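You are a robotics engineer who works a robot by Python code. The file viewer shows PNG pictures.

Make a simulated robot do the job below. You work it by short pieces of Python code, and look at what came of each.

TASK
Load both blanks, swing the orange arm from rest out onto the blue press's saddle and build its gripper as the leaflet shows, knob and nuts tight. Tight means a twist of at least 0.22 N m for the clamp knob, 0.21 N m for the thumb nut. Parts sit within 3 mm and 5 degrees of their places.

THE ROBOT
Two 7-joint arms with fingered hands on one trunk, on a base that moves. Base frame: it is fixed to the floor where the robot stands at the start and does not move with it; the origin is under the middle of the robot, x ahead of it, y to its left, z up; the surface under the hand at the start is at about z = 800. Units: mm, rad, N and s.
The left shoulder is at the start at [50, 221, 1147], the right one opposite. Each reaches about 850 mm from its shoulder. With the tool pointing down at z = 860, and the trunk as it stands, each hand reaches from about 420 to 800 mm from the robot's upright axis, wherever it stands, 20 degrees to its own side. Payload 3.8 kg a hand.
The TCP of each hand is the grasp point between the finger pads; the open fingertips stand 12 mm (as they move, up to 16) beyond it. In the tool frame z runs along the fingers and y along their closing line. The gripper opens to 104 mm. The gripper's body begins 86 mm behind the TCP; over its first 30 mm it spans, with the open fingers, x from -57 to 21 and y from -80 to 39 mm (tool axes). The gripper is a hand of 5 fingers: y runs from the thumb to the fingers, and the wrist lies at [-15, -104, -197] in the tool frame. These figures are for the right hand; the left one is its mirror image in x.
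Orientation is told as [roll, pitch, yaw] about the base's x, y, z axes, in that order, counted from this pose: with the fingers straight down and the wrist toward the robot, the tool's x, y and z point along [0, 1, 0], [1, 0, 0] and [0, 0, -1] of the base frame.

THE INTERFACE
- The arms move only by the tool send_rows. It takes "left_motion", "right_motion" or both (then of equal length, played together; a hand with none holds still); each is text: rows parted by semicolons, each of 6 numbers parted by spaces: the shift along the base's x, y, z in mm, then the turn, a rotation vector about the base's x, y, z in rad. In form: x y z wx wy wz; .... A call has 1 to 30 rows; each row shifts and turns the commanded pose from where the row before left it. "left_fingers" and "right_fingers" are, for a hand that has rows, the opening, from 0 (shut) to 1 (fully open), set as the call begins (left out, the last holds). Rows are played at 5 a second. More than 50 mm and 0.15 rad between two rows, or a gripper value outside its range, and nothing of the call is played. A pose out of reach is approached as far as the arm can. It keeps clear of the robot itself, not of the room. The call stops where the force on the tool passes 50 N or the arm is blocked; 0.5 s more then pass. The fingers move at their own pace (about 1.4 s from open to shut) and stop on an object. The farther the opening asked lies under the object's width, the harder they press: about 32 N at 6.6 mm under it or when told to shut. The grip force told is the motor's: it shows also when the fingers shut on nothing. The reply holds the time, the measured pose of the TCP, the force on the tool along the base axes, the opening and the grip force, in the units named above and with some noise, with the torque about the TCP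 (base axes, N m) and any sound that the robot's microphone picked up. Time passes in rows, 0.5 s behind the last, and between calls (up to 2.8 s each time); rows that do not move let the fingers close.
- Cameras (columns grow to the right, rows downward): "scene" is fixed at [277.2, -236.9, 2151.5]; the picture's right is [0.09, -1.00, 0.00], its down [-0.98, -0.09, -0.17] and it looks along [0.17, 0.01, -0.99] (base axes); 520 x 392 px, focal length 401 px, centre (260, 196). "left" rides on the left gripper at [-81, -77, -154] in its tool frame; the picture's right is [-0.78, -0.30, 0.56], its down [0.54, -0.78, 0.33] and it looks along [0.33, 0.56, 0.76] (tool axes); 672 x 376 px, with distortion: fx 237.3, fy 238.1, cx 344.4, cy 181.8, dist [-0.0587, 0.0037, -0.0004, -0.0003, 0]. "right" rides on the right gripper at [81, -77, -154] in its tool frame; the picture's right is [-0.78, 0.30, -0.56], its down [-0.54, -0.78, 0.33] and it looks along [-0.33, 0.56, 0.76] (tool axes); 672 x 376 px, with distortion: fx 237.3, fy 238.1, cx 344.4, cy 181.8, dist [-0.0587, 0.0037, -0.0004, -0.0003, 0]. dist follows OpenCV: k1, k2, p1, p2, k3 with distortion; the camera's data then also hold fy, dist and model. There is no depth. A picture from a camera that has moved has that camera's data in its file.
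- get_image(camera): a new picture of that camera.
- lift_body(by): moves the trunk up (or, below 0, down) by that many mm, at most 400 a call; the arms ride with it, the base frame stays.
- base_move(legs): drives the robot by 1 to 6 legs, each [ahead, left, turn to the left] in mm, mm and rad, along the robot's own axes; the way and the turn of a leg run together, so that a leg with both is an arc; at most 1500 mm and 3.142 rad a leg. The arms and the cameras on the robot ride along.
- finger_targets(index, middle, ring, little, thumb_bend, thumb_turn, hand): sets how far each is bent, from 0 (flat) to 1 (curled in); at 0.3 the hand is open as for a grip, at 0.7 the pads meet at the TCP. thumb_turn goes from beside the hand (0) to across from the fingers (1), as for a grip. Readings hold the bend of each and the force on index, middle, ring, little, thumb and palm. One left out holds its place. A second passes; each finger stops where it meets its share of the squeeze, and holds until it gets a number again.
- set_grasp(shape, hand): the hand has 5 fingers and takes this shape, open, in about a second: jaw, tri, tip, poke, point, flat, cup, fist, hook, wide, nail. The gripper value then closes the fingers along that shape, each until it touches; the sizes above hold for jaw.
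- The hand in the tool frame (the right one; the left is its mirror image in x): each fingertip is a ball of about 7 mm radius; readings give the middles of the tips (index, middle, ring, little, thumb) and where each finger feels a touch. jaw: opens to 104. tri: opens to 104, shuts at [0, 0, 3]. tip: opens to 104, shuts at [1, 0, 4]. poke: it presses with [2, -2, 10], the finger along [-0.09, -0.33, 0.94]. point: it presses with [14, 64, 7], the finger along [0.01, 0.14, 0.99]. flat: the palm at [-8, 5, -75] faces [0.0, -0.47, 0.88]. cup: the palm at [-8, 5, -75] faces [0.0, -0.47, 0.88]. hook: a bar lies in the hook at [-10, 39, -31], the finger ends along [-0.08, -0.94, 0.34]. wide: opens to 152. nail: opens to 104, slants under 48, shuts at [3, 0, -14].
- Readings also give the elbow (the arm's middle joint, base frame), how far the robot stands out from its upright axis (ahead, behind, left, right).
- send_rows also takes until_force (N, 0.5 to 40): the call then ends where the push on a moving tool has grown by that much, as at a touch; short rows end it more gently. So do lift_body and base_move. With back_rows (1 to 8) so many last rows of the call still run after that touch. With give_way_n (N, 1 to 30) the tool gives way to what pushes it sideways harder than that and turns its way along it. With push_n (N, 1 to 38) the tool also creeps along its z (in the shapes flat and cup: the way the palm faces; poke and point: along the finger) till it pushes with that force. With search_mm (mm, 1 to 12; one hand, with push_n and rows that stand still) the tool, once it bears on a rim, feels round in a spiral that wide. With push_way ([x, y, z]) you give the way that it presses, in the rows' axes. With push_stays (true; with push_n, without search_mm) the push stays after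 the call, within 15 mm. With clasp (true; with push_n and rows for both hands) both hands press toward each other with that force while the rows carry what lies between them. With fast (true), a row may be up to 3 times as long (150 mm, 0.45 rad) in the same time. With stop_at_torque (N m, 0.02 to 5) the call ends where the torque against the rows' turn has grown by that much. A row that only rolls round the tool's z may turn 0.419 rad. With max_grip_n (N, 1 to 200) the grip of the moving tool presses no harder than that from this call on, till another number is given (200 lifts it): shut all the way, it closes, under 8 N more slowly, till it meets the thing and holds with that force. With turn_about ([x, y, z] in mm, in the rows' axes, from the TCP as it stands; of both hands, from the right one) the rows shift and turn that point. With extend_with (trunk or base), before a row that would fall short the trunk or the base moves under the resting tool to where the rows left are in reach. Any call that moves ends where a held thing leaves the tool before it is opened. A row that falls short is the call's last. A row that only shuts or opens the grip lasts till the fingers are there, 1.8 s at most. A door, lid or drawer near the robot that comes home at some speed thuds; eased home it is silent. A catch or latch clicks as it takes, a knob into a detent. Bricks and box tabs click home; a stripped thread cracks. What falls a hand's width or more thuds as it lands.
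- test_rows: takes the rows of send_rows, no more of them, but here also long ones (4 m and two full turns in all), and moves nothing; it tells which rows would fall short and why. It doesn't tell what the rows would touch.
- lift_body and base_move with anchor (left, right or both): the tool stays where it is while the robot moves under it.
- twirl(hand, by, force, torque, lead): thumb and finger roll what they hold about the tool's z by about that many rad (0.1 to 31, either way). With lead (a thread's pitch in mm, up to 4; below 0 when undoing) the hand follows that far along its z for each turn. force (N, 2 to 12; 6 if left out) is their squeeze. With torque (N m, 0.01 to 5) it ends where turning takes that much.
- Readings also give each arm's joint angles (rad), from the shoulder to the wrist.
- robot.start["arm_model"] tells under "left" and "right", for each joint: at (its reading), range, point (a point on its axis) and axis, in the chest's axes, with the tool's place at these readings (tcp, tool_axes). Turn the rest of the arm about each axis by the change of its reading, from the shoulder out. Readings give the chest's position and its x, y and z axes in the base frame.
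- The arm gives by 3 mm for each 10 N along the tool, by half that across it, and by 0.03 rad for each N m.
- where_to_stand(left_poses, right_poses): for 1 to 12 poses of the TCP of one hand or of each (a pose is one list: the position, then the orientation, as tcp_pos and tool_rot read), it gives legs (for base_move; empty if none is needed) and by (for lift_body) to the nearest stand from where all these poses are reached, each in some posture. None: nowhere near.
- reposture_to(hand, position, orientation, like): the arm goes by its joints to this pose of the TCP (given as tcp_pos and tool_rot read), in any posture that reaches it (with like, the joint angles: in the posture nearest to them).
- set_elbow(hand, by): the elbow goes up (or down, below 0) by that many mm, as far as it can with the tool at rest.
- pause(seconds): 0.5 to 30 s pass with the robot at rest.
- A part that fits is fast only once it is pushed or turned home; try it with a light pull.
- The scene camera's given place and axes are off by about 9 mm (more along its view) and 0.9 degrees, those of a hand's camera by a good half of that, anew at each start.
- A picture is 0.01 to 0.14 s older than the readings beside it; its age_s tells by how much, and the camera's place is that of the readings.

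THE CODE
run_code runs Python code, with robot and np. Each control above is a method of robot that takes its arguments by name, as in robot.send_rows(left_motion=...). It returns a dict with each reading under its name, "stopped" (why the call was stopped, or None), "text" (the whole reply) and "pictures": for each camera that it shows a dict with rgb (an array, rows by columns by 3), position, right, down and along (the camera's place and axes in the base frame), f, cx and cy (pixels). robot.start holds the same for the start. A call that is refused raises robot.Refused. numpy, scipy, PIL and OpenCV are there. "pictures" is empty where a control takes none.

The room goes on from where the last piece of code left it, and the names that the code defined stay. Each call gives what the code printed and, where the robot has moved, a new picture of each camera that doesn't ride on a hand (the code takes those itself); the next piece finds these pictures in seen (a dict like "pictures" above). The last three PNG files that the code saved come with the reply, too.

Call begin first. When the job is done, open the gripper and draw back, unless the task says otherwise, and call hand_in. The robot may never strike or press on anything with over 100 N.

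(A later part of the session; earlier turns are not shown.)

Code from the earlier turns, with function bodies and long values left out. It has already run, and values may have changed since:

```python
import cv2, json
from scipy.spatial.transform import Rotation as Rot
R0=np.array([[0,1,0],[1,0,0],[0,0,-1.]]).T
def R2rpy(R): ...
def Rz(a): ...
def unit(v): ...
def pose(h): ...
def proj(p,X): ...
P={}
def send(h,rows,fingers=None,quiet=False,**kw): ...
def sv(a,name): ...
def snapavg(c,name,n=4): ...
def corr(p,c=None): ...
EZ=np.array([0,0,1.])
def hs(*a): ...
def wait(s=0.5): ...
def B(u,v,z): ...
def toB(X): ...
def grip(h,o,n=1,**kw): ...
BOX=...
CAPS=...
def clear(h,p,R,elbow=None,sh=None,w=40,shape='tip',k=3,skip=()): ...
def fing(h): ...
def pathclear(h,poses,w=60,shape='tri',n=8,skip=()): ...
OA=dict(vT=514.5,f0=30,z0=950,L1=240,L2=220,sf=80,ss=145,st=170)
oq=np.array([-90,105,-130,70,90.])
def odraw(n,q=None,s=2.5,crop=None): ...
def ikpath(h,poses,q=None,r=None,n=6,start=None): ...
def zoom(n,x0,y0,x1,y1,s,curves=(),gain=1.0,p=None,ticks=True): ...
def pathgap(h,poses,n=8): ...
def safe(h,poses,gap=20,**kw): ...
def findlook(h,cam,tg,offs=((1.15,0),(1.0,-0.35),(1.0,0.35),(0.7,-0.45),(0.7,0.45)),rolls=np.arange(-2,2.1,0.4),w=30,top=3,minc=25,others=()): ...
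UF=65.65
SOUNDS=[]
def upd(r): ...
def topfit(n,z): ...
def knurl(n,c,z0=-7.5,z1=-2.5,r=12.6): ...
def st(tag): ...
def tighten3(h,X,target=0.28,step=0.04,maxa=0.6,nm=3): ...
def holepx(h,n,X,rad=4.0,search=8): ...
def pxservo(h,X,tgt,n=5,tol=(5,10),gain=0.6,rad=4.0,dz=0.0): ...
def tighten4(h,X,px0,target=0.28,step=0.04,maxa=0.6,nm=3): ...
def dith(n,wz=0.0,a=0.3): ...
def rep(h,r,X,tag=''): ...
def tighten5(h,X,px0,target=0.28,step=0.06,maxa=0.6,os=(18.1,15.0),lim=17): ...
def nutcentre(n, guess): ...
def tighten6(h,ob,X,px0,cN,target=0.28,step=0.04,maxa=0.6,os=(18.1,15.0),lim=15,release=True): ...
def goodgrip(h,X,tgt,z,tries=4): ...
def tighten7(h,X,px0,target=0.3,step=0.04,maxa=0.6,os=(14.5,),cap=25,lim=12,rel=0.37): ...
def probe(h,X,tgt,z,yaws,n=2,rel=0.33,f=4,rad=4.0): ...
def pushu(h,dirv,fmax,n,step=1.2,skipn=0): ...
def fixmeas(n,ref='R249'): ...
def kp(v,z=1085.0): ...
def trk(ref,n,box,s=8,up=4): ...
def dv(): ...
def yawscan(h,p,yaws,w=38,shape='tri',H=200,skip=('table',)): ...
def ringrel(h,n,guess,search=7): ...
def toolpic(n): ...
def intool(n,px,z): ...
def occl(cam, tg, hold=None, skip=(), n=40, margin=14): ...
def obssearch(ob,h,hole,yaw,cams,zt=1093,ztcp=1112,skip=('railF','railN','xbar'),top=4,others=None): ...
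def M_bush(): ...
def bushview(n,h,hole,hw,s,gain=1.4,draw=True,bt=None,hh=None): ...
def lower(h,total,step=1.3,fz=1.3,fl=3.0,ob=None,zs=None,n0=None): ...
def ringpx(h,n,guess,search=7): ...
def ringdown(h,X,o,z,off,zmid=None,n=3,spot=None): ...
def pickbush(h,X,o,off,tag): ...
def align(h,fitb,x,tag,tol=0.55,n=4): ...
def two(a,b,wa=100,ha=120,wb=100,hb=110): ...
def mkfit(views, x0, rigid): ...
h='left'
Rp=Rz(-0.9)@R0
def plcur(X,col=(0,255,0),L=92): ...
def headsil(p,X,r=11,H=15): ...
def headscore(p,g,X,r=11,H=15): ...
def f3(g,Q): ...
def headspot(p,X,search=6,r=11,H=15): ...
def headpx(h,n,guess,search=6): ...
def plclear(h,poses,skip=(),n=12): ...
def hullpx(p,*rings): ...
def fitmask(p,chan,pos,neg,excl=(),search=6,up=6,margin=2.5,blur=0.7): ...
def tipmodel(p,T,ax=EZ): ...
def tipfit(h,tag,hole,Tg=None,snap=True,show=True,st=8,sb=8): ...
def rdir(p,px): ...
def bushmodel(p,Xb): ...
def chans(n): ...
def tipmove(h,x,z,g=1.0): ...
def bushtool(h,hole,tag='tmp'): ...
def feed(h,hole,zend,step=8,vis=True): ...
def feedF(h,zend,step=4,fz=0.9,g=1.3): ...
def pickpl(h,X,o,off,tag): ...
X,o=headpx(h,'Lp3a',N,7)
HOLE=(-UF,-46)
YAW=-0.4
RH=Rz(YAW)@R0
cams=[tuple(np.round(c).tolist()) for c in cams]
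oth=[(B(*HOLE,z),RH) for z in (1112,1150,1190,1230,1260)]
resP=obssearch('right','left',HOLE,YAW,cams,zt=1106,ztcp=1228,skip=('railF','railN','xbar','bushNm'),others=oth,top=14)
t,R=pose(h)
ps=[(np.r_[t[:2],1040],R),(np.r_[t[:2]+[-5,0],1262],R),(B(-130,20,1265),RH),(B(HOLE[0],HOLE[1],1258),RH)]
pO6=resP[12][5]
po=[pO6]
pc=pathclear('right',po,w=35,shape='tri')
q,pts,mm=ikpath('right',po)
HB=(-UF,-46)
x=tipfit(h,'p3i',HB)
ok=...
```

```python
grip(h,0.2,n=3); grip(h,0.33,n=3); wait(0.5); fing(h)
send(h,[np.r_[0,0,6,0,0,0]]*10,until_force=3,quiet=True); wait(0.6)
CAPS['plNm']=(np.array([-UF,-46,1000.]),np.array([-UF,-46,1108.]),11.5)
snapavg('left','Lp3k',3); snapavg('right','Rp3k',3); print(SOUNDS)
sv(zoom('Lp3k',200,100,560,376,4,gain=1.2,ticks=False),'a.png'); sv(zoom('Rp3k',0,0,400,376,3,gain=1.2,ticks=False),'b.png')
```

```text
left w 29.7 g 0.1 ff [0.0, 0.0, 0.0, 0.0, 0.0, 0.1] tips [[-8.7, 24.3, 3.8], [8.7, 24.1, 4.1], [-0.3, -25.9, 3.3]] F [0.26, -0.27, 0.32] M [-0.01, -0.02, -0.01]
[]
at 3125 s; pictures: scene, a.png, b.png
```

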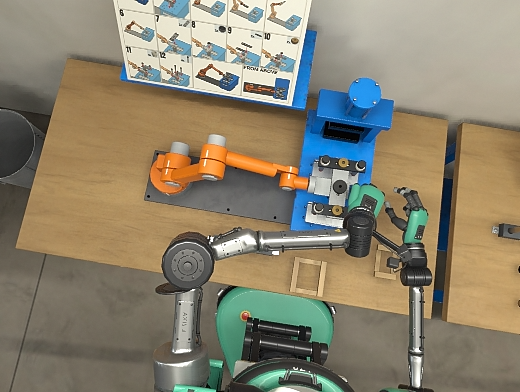

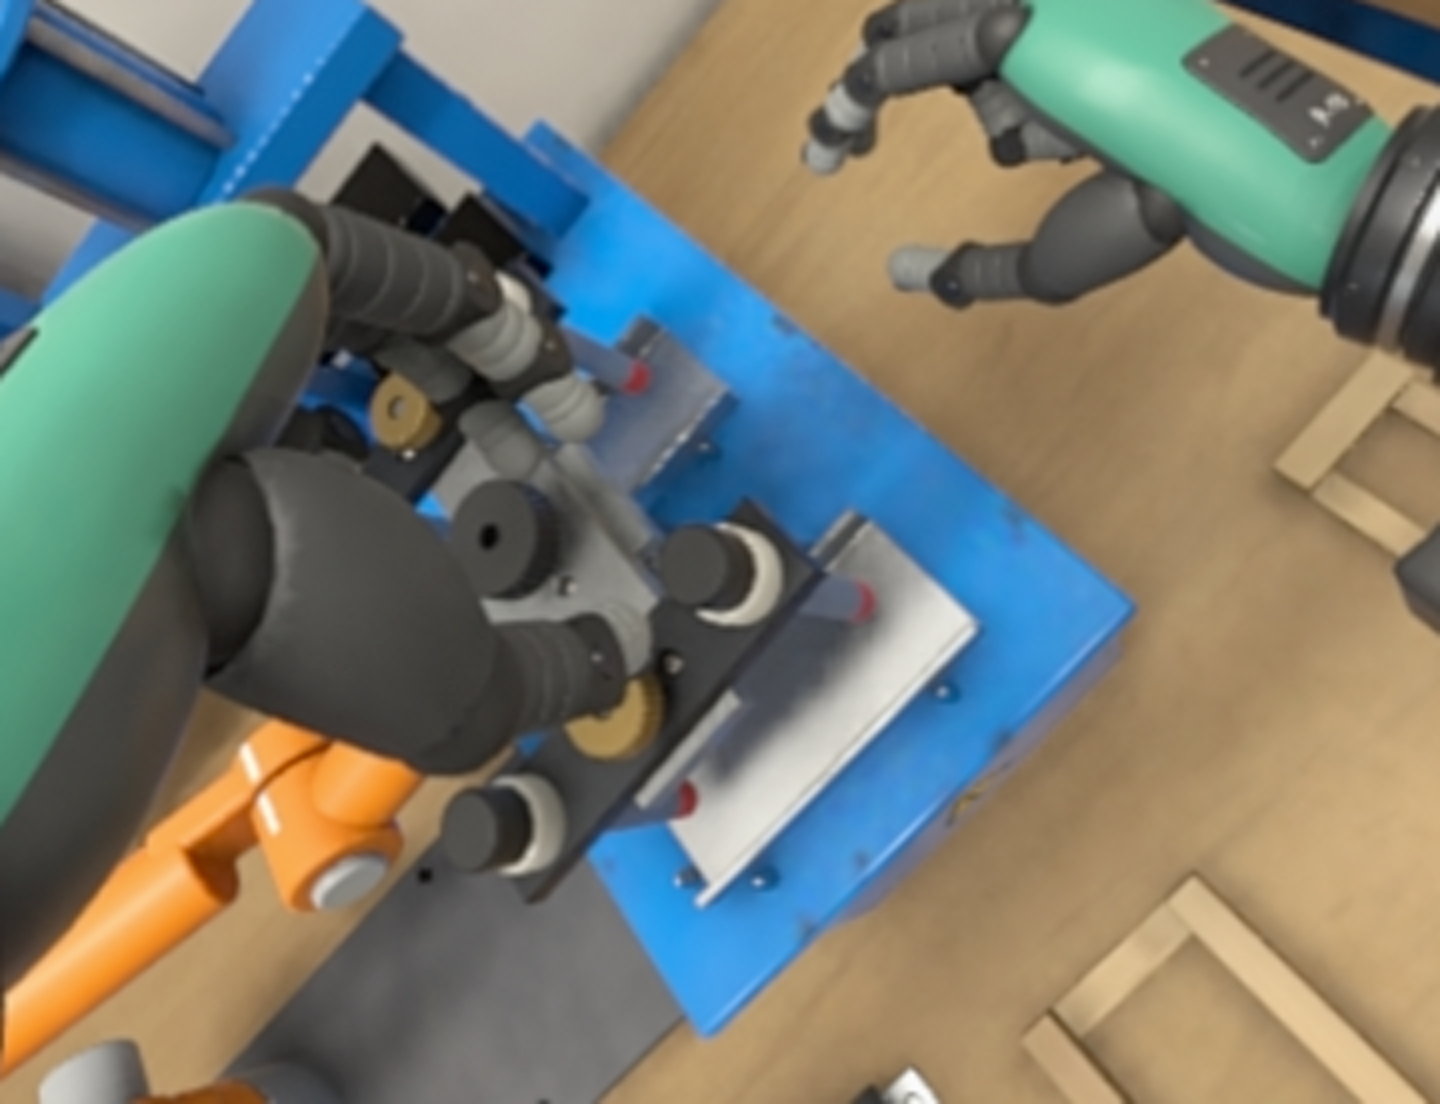

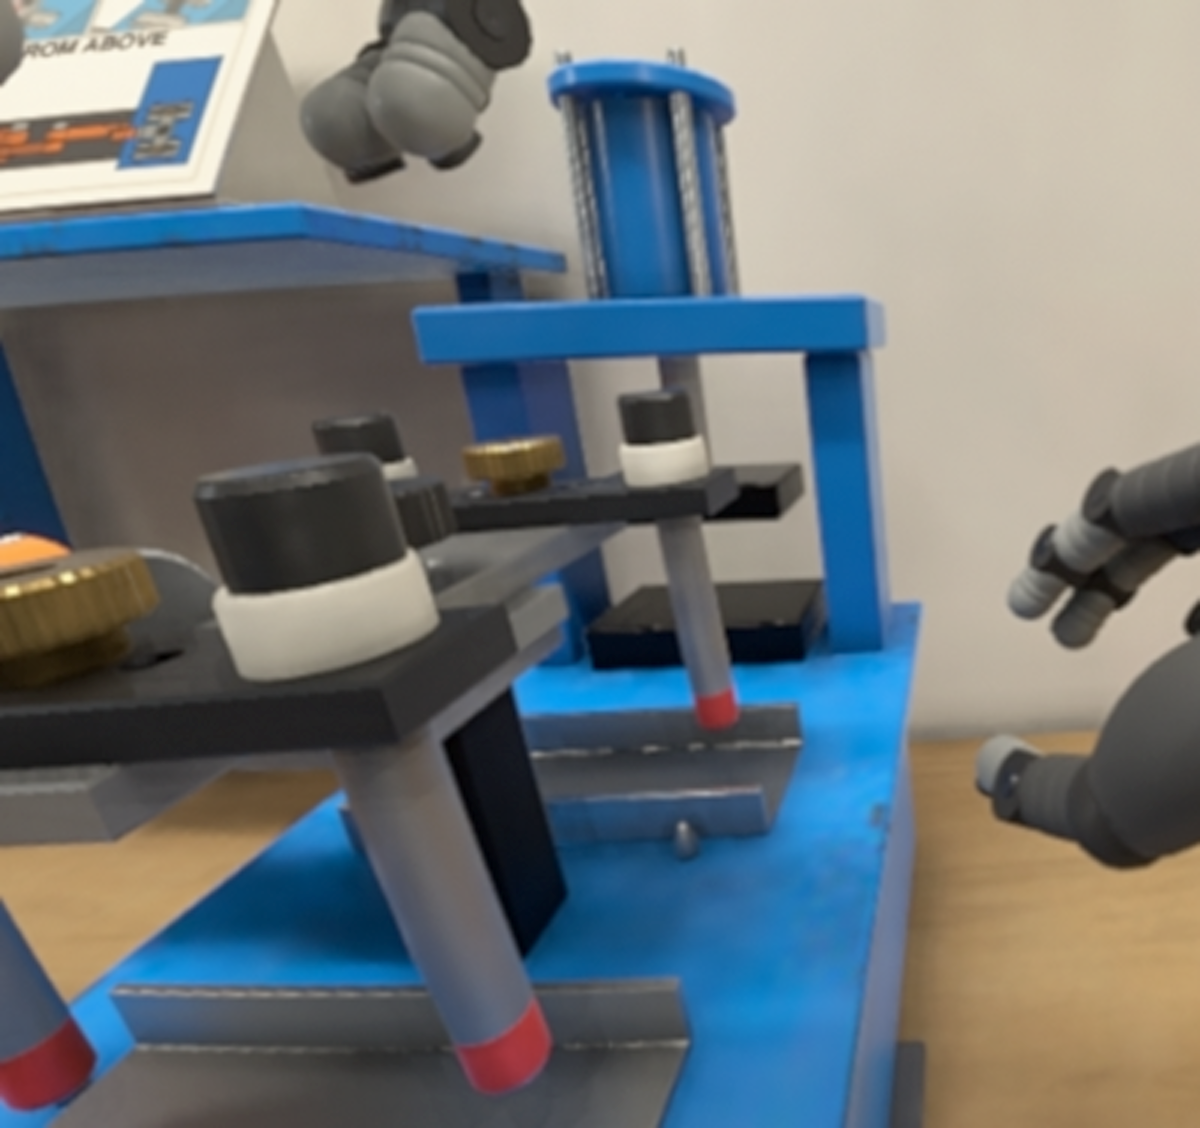

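```python
t,R=pose('left')
safe('left',[(t+EZ*30,R),(B(-170,200,1220),Rp)],w=35,shape='tri',minc=15)
for k,v in BOX.items(): print(k,v)
for k in CAPS:
    if k.startswith('o_'): print(k,CAPS[k])
```

```text
hand gap (116, 'thumb', 'cam')
left [ 438.1 -490.4 1206.7] elbow [265.0, -118.8, 1404.1] [(93, 'plNm', 'finger'), (108, 'bushNm', 'finger')]
left [ 348.2 -238.3 1220. ] elbow [114.6, 123.5, 1356.0] [(156, 'o_el', 'knuckle'), (164, 'o_up', 'knuckle')]
table ([-317, -405, 760], [374, 990, 800])
wall ([380, -2000, 0], [600, 2000, 2500])
bed ([-125, -108, 963], [257, 108, 974])
frame ([168, -98, 1120], [242, 98, 1155])
cyl ([163, -42, 1155], [247, 42, 1265])
saddle ([-31, -20, 1048], [31, 20, 1069])
post ([-17, -17, 974], [17, 17, 1050])
shelf ([157, 135, 1170], [380, 613, 1260])
leaf1 ([185, 135, 1260], [380, 613, 1350])
leaf2 ([235, 135, 1350], [380, 613, 1500])
leg1 ([333, 160, 800], [373, 185, 1190])
leg2 ([333, 560, 800], [373, 590, 1190])
rack ([-200, 135, 800], [-168, 353, 832])
plate ([-87, 100, 800], [87, 600, 810])
table2 ([-317, -1500, 760], [374, -440, 800])
body ([-115, -93, 800], [246, 93, 965])
colL ([182, 62, 974], [230, 95, 1120])
colR ([182, -95, 974], [230, -62, 1120])
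die ([175, -55, 974], [240, 55, 1070])
blankA ([-96, -70, 974], [-35, 70, 992])
blankB ([35, -70, 974], [96, 70, 992])
xbar ([-85, -22, 1069], [85, 22, 1080])
railF ([51, -64, 1080], [80.5, 64, 1089])
railN ([-80.5, -64, 1080], [-51, 64, 1089])
o_tur (array([  0. , 514.5, 810. ]), array([  0. , 514.5, 860. ]), 64)
o_sh (array([-15. , 484.5, 950. ]), array([ 55. , 484.5, 950. ]), 41)
o_up (array([-23. , 484.5, 950. ]), array([ -23.  ,  346.84, 1146.6 ]), 27)
o_el (array([ -22.  ,  346.84, 1146.6 ]), array([  45.  ,  346.84, 1146.6 ]), 36)
o_fore (array([  20.  ,  346.84, 1146.6 ]), array([  20.  ,  182.4 , 1086.74]), 21)
o_wr (array([  -5.  ,  140.11, 1071.35]), array([  25.  ,  140.11, 1071.35]), 27)
o_link (array([   0.  ,  140.11, 1071.35]), array([   0.  ,   70.11, 1071.35]), 16)
o_fl (array([ -12.  ,   66.11, 1071.35]), array([  12.  ,   66.11, 1071.35]), 15)
o_stud (array([   0.  ,   -4.89, 1071.35]), array([   0.  ,   -4.89, 1099.35]), 4)
o_pl0 (array([ -19.  ,   58.11, 1071.35]), array([ -19.  ,  -25.89, 1071.35]), 6)
o_pl1 (array([  -6.  ,   58.11, 1071.35]), array([  -6.  ,  -25.89, 1071.35]), 6)
o_pl2 (array([   6.  ,   58.11, 1071.35]), array([   6.  ,  -25.89, 1071.35]), 6)
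o_pl3 (array([  19.  ,   58.11, 1071.35]), array([  19.  ,  -25.89, 1071.35]), 6)
at 3129 s; pictures: scene
```

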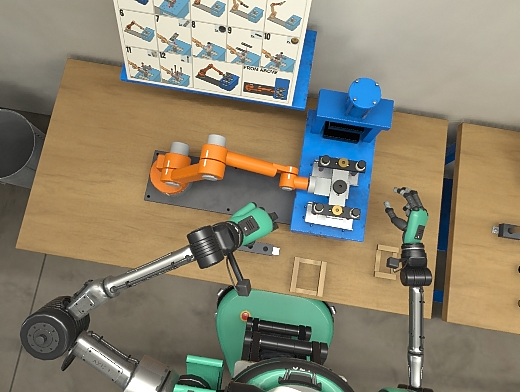

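```python
LC=pose('left')
V1=findlook('right',B(-5,-140,1063),B(0,-20,1063),others=[LC],minc=30)
print(); V2=findlook('right',B(-210,0,1063),B(0,20,1066),others=[LC],minc=30)
```

```text
((1.0, 0.35), 1.2, (65, 'nutN', 'thumb'), (89, 'finger', 'finger'), 0.35) [ -78.1    33.22 1196.06] [-1.77 -0.47  1.62] [(-4, 'plNm', 'thumb')]
   ((1.15, 0), 1.6, (85, 'plNp', 'thumb'), (72, 'finger', 'finger'), 0.31) [ -93.25   41.23 1207.49] [-1.94 -0.22  1.46] [(-3, 'plNm', 'thumb')]
   ((1.0, -0.35), 2.0, (78, 'plNp', 'finger'), (53, 'finger', 'knuckle'), 0.35) [ -97.05   51.76 1207.12] [-2.08  0.03  1.23] [(-3, 'plNm', 'thumb')]
at 3129 s; pictures: none, as the robot has not moved
```

```python
import io,contextlib
def scanviews(h,cams,tg,others,minc=30,top=6):
    out=[]
    for cam in cams:
        with contextlib.redirect_stdout(io.StringIO()): ps=findlook(h,B(*cam),B(*tg),others=others,minc=minc,top=0)
        for p_ in ps[:4]:
            pc=pathclear(h,[p_],w=35,shape='tri')[0]; ang=np.linalg.norm(Rot.from_matrix(p_[1]@pose(h)[1].T).as_rotvec())
            out.append((cam,pc,round(ang,2),p_))
    out.sort(key=lambda a:a[2]-min(a[1][0],40)*0.03)
    for o in out[:top]: print(o[:3],toB(o[3][0]),R2rpy(o[3][1]))
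    return out
V1=scanviews('right',[(-5,-200,1064),(-40,-190,1064),(30,-200,1064),(-5,-240,1064)],(0,-20,1063),[LC])
print(); V2=scanviews('right',[(-220,0,1064),(-220,-30,1064),(-200,-70,1064),(-170,-140,1064)],(0,10,1066),[LC])
```

```text
((-40, -190, 1064), (30, 'frame', 'finger'), np.float64(0.91)) [ 131.48 -107.74 1058.14] [ 0.17 -1.1   0.67]
((-40, -190, 1064), (32, 'railF', 'finger'), np.float64(1.04)) [ 121.53  -93.53 1035.59] [ 0.03 -0.95  0.9 ]
((-40, -190, 1064), (53, 'railF', 'thumb'), np.float64(1.34)) [  95.71  -95.87 1158.49] [-1.49 -1.25  2.37]
((-40, -190, 1064), (45, 'plFm', 'thumb'), np.float64(1.7)) [  36.5   -67.21 1187.6 ] [-1.75 -0.99  2.86]
((-5, -240, 1064), (49, 'railN', 'finger'), np.float64(2.62)) [-138.19 -105.78 1085.28] [3.11 0.97 1.82]
((-5, -200, 1064), (24, 'plNm', 'finger'), np.float64(2.61)) [-137.72  -65.09 1083.8 ] [3.09 0.98 1.8 ]

((-170, -140, 1064), (77, 'bed', 'thumb'), np.float64(0.35)) [  17.01 -166.98 1041.49] [ 0.99 -0.97 -0.67]
((-170, -140, 1064), (82, 'bed', 'thumb'), np.float64(0.64)) [  16.85 -167.41 1087.32] [ 0.75 -1.27 -0.45]
((-200, -70, 1064), (65, 'railN', 'finger'), np.float64(0.75)) [ -27.3  -148.47 1049.01] [-0.1  -0.99  0.05]
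((-200, -70, 1064), (54, 'railN', 'thumb'), np.float64(0.89)) [ -31.42 -126.05 1132.16] [ 1.57 -1.47 -1.43]
((-220, 0, 1064), (66, 'railN', 'finger'), np.float64(0.94)) [ -94.05 -142.55 1068.61] [ 0.08 -1.15 -0.54]
((-200, -70, 1064), (61, 'plNm', 'finger'), np.float64(1.0)) [ -27.74 -148.25 1084.25] [-0.58 -1.01  0.45]
at 3129 s; pictures: none, as the robot has not moved
```

```python
safe('right',[V2[0][3]],w=35,shape='tri',minc=20); wait(0.6); snapavg('right','Rs1',4)
pv=V2[4][3]; pc=pathclear('right',[V2[2][3],pv],w=35,shape='tri'); print(pc); assert min(c[0] for c in pc)>35
safe('right',[V2[2][3]],w=35,shape='tri',minc=20); wait(0.6); snapavg('right','Rs2',4)
safe('right',[pv],w=35,shape='tri',minc=20); wait(0.6); snapavg('right','Rs3',4)
def level(n,c,hw,z0,z1,s=8,gain=1.5,lines=()):
    # picture re-projected on the upright plane through c that faces the camera
    p=corr(n); d=c-p['position']; d[2]=0; d=unit(d); rgt=np.cross(d,EZ)
    a=np.arange(-hw,hw,1/s); z=np.arange(z1,z0,-1/s); A_,Z_=np.meshgrid(a,z); X=np.r_[c[:2],0]+A_[...,None]*rgt+Z_[...,None]*EZ
    Q=proj(p,X.reshape(-1,3)).reshape(*A_.shape,2).astype(np.float32); im=np.clip(cv2.remap(p['rgb'].astype(np.float32),Q[...,0],Q[...,1],cv2.INTER_CUBIC)*gain,0,255).astype(np.uint8)
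    for zz in lines: y=int((z1-zz)*s); im[y,::8]=(255,255,0); im[y,1::8]=(255,255,0)
    return im
for n,f in(('Rs1','a.png'),('Rs2','b.png'),('Rs3','c.png')): sv(level(n,B(0,20,1065),130,1010,1130,7),f)
```

```text
hand gap (298, 'finger', 'cam')
right [ 513.8 -616.3 1041.4] elbow [-25.5, -684.7, 1043.8] [(77, 'bed', 'thumb'), (79, 'body', 'thumb')]
[(65, 'railN', 'finger'), (62, 'railN', 'finger')]
hand gap (262, 'finger', 'cam')
right [ 470.6 -594.4 1049. ] elbow [-81.2, -589.8, 1029.5] [(63, 'railN', 'finger'), (67, 'bushNm', 'finger')]
hand gap (212, 'finger', 'cam')
right [ 402.8 -586.4 1069.2] elbow [-106.9, -623.7, 1037.9] [(68, 'railN', 'finger'), (74, 'bushNm', 'finger')]
at 3137 s; pictures: scene, a.png, b.png, c.png
```

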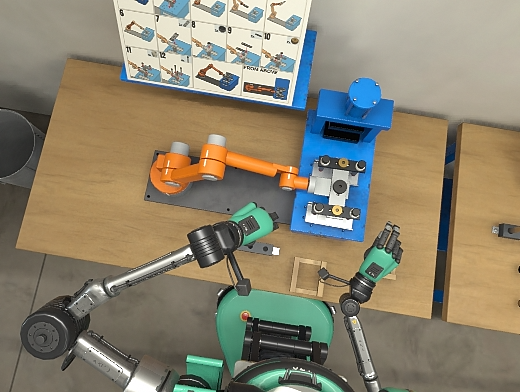

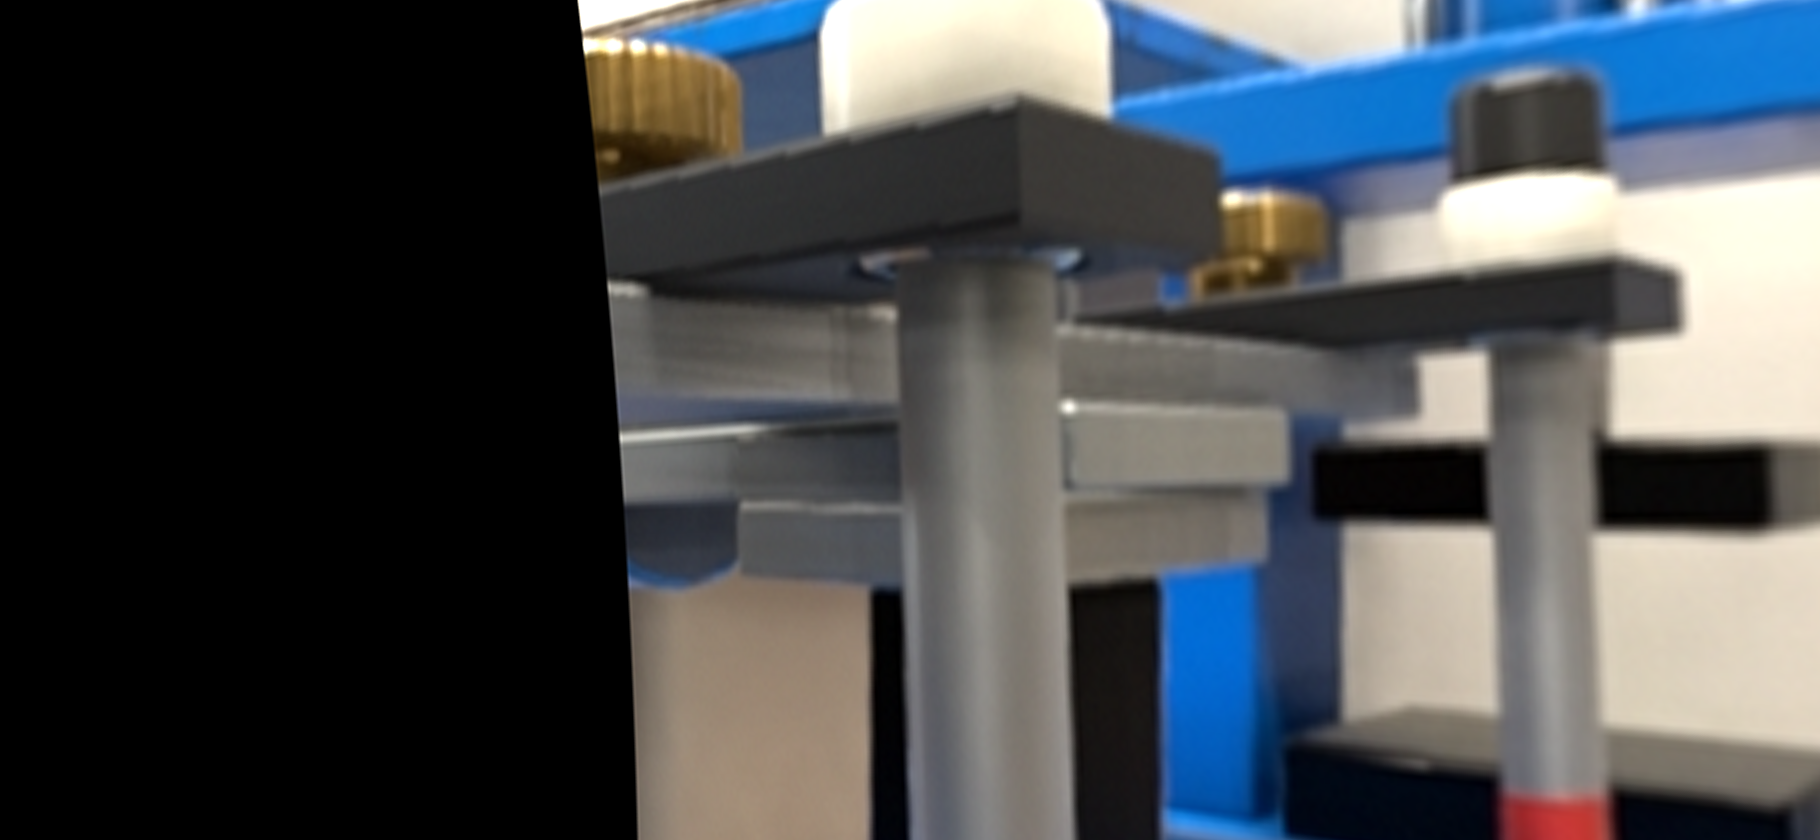

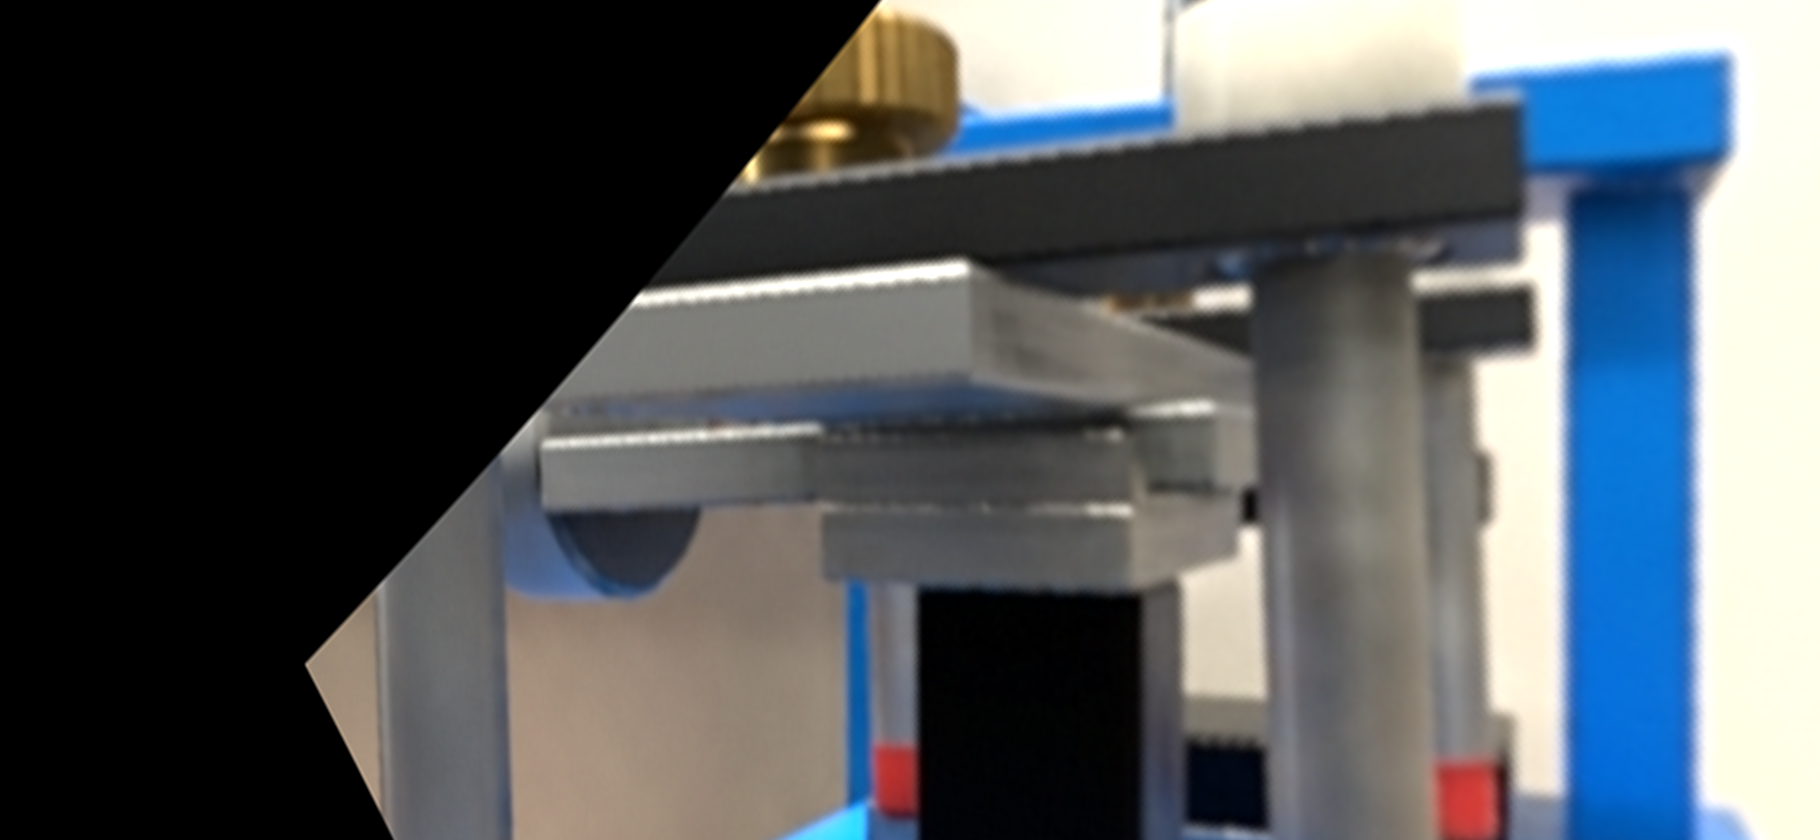

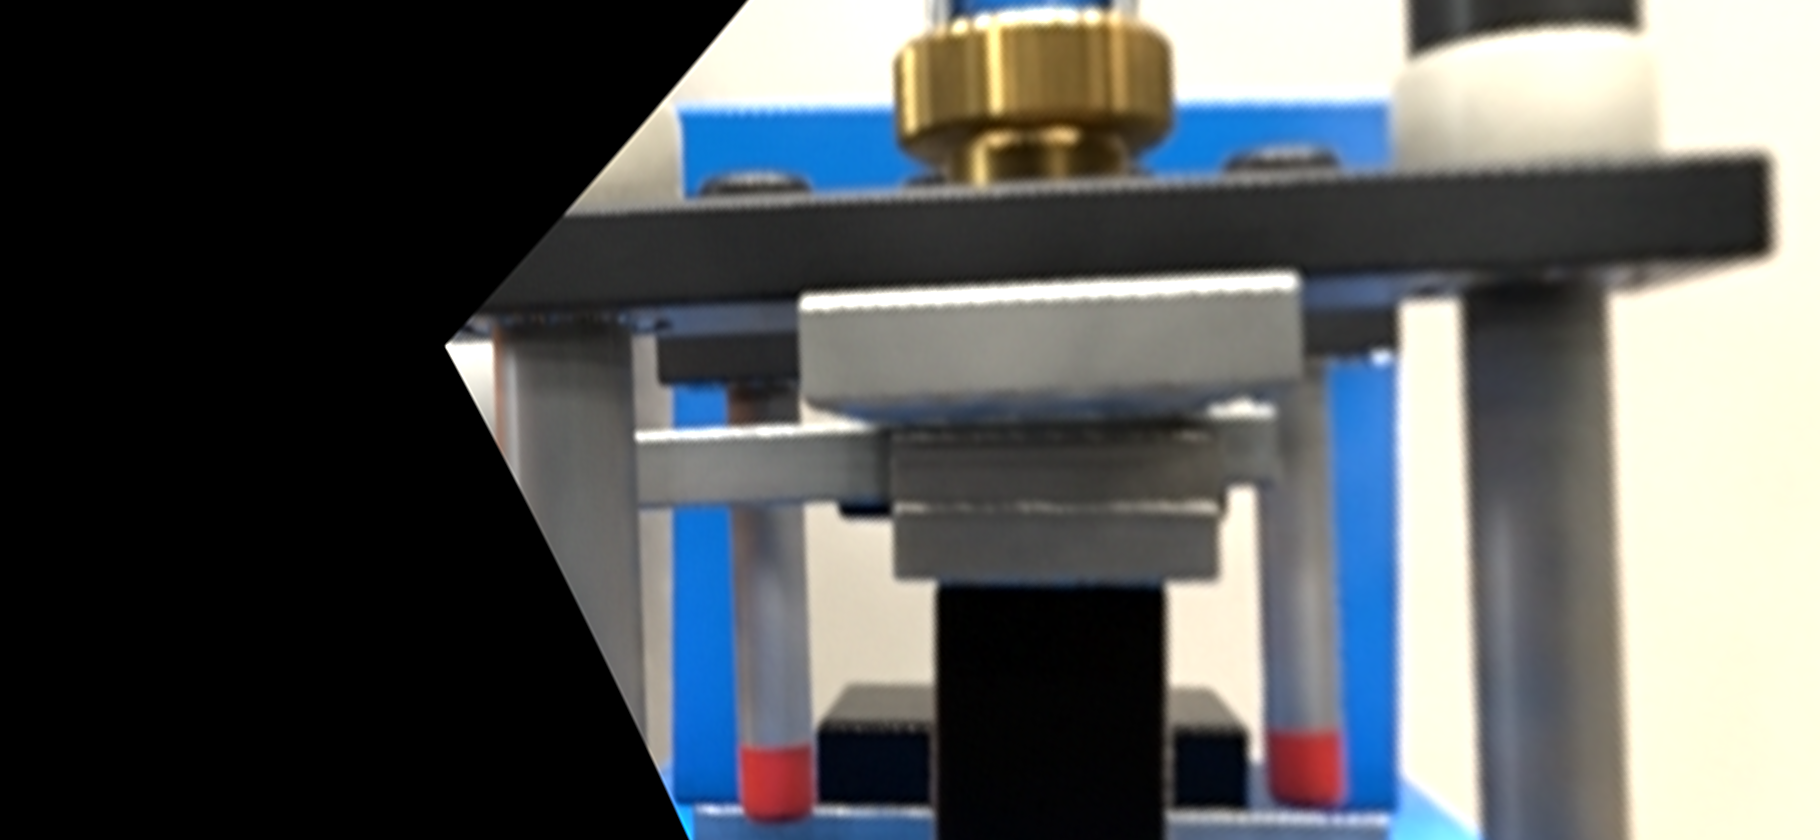

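```python
import linecache
keys=sorted([k for k in linecache.cache if str(k).startswith('code')],key=lambda k:int(''.join(c for c in k if c.isdigit()) or 0))
print(len(keys),keys[:3],keys[-3:])
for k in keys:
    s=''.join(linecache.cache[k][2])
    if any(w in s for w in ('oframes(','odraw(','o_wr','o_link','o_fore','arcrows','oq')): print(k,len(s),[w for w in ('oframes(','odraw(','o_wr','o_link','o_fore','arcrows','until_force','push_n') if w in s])
print(OA,oq)
```

```text
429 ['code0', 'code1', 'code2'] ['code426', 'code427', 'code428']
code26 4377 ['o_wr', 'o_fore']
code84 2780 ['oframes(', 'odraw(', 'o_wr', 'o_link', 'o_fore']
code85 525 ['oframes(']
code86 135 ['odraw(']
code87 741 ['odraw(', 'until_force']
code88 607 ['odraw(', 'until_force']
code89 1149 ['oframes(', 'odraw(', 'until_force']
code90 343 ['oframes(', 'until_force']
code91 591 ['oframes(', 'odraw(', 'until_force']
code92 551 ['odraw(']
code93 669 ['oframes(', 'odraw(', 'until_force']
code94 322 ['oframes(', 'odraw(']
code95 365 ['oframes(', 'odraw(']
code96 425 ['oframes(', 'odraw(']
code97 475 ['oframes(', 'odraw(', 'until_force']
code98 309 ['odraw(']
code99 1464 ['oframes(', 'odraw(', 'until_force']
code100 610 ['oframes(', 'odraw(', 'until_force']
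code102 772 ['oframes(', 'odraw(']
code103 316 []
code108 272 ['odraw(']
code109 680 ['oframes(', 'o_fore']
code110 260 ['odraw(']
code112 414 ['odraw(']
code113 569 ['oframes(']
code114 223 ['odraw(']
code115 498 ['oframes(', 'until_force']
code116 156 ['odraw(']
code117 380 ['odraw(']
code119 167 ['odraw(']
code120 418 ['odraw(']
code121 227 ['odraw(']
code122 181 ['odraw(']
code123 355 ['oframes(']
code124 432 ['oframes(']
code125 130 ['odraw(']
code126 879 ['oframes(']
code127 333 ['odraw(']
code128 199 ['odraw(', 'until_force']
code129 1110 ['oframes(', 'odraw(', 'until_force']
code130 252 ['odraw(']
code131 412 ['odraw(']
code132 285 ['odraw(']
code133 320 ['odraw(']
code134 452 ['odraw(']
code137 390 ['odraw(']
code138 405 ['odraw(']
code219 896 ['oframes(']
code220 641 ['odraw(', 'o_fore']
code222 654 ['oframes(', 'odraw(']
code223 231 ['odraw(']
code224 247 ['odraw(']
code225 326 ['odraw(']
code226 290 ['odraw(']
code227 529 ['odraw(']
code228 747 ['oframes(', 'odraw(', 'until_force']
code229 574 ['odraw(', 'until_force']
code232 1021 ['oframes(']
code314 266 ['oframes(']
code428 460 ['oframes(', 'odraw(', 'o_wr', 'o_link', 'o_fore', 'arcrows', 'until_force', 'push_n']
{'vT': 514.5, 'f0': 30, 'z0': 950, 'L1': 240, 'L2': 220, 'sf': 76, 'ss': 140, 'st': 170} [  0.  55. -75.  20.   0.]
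at 3137 s; pictures: none, as the robot has not moved
```

```python
snapavg('right','Rs3a',8)
upd(robot.pause(seconds=30)); upd(robot.pause(seconds=30))
snapavg('right','Rs3b',8)
def shift(n0,n1,X,hw=9):
    c=proj(corr(n0),X).astype(int); a=P[n0]['rgb'].astype(np.float32).mean(2); b=P[n1]['rgb'].astype(np.float32).mean(2)
    A=cv2.resize(a[c[1]-hw:c[1]+hw,c[0]-hw:c[0]+hw],None,fx=10,fy=10,interpolation=cv2.INTER_CUBIC); Bq=cv2.resize(b[c[1]-hw-5:c[1]+hw+5,c[0]-hw-5:c[0]+hw+5],None,fx=10,fy=10,interpolation=cv2.INTER_CUBIC)
    _,mx,_,loc=cv2.minMaxLoc(cv2.matchTemplate(Bq,A,cv2.TM_CCOEFF_NORMED)); return round(mx,3),(np.array(loc)-50)/10
for nm,X in (('rail -v end',B(-80,-63,1090)),('bar +v corner',B(-85,22,1075)),('saddle corner',B(-31,-20,1049)),('frame corner',B(168,-98,1150))): print(nm,shift('Rs3a','Rs3b',X),shift('Rs3','Rs3b',X))
sv(zoom('Rs3b',0,0,400,376,3,gain=1.2,ticks=False),'a.png')
```

```text
rail -v end (1.0, array([-0.1, -0.1])) (1.0, array([-0.1, -0.1]))
bar +v corner (0.994, array([-0.1, -0.2])) (0.994, array([-0.1, -0.2]))
saddle corner (0.999, array([-0.1, -0.1])) (0.999, array([-0.1, -0.1]))
frame corner (0.999, array([-0.1, -0.1])) (0.999, array([-0.1, -0.1]))
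at 3197 s; pictures: scene, a.png
```

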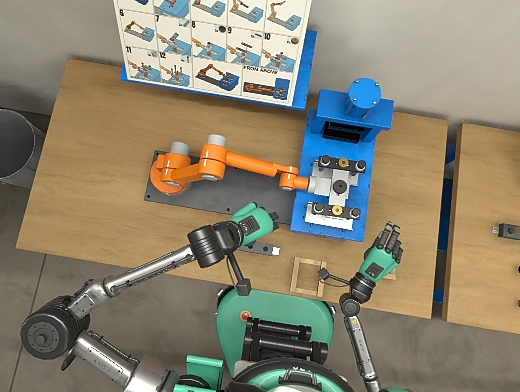

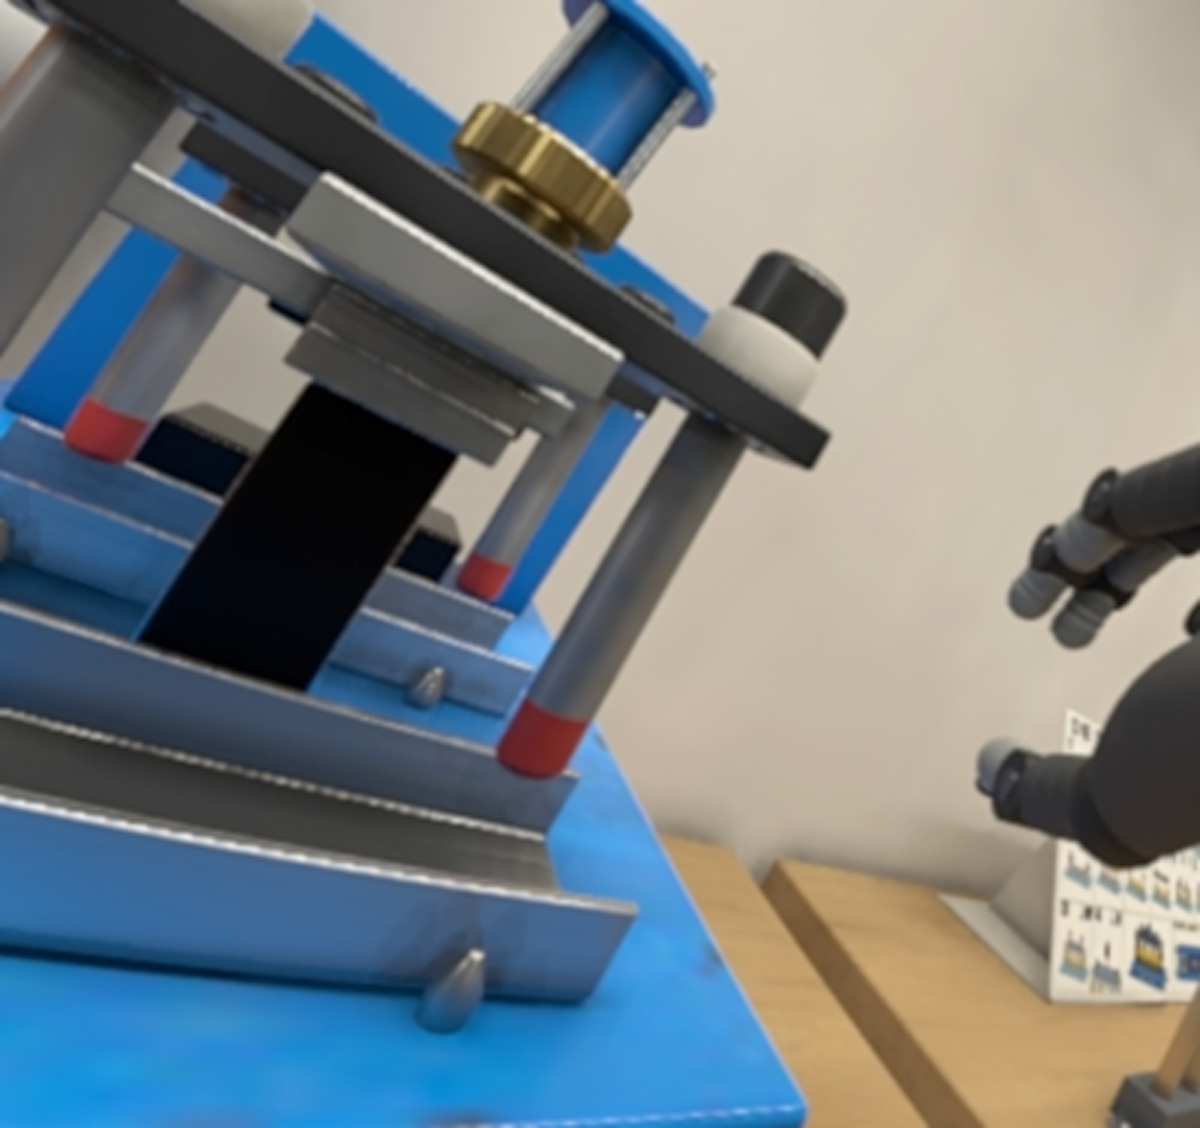

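```python
RC=pose('right')
W1=scanviews('left',[(-70,140,1190),(-110,140,1170),(-60,170,1200)],(5,140,1095),[RC],minc=40,top=4)
print(); E1=scanviews('left',[(-110,347,1260),(-140,330,1230),(-120,380,1250)],(10,347,1165),[RC],minc=40,top=4)
print(); S1=scanviews('left',[(-160,440,1060),(-170,480,1030),(-150,520,1080)],(15,484,970),[RC],minc=40,top=4)
```

```text
((-70, 140, 1190), (41, 'cyl', 'finger'), np.float64(1.18)) [ 114.75   95.52 1180.2 ] [ 1.05  0.04 -1.45]
((-110, 140, 1170), (70, 'shelf', 'finger'), np.float64(1.26)) [  70.37  169.56 1222.91] [ 1.22 -0.43 -1.13]
((-60, 170, 1200), (53, 'plFp', 'finger'), np.float64(1.35)) [  90.73   55.97 1178.02] [ 0.98  0.03 -1.86]
((-110, 140, 1170), (69, 'shelf', 'finger'), np.float64(1.39)) [  70.2   159.87 1227.77] [ 1.38 -0.09 -1.11]

((-110, 347, 1260), (73, 'o_el', 'thumb'), np.float64(1.14)) [  59.29  432.2  1277.01] [ 0.89 -0.63 -0.71]
((-120, 380, 1250), (65, 'o_el', 'thumb'), np.float64(1.15)) [  54.89  454.22 1260.44] [ 0.68 -0.83 -0.66]
((-110, 347, 1260), (80, 'shelf', 'finger'), np.float64(1.17)) [  74.8   373.73 1296.61] [ 1.14 -0.37 -1.11]
((-140, 330, 1230), (65, 'o_el', 'thumb'), np.float64(1.18)) [  45.98  301.37 1258.27] [ 1.13 -0.29 -1.39]

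((-160, 440, 1060), (26, 'o_el', 'finger'), np.float64(1.29)) [ -48.76  594.36 1058.13] [ 0.85 -0.47 -0.21]
((-160, 440, 1060), (26, 'o_el', 'finger'), np.float64(1.4)) [ -39.    582.05 1097.24] [ 1.04 -0.6  -0.39]
((-150, 520, 1080), (9, 'o_el', 'finger'), np.float64(0.92)) [  -3.57  627.93 1024.19] [ 0.5  -0.43 -0.35]
((-170, 480, 1030), (20, 'o_el', 'finger'), np.float64(1.28)) [ -25.23  599.91 1059.47] [ 1.01 -0.57 -0.54]
at 3197 s; pictures: none, as the robot has not moved
```

```python
safe('left',[W1[1][3]],w=35,shape='tri',minc=25); wait(0.6); snapavg('left','Lm1',5)
pc=pathclear('left',[E1[3][3]],w=35,shape='tri'); print(pc); assert pc[0][0]>35
safe('left',[E1[3][3]],w=35,shape='tri',minc=25); wait(0.6); snapavg('left','Lm2',5)
sv(odraw('Lm1',s=4,crop=(300,0,672,376)),'a.png'); sv(odraw('Lm2',s=4,crop=(300,0,672,376)),'b.png')
```

```text
hand gap (157, 'cam', 'cam')
left [ 588.8 -283.3 1222.9] elbow [217.6, 43.9, 1307.1] [(69, 'shelf', 'finger'), (87, 'plNp', 'cam')]
[(64, 'o_el', 'thumb')]
hand gap (175, 'cam', 'cam')
left [ 570.1 -150.  1258.1] elbow [106.0, 128.9, 1357.7] [(65, 'o_el', 'thumb'), (80, 'o_fore', 'thumb')]
at 3204 s; pictures: scene, a.png, b.png
```

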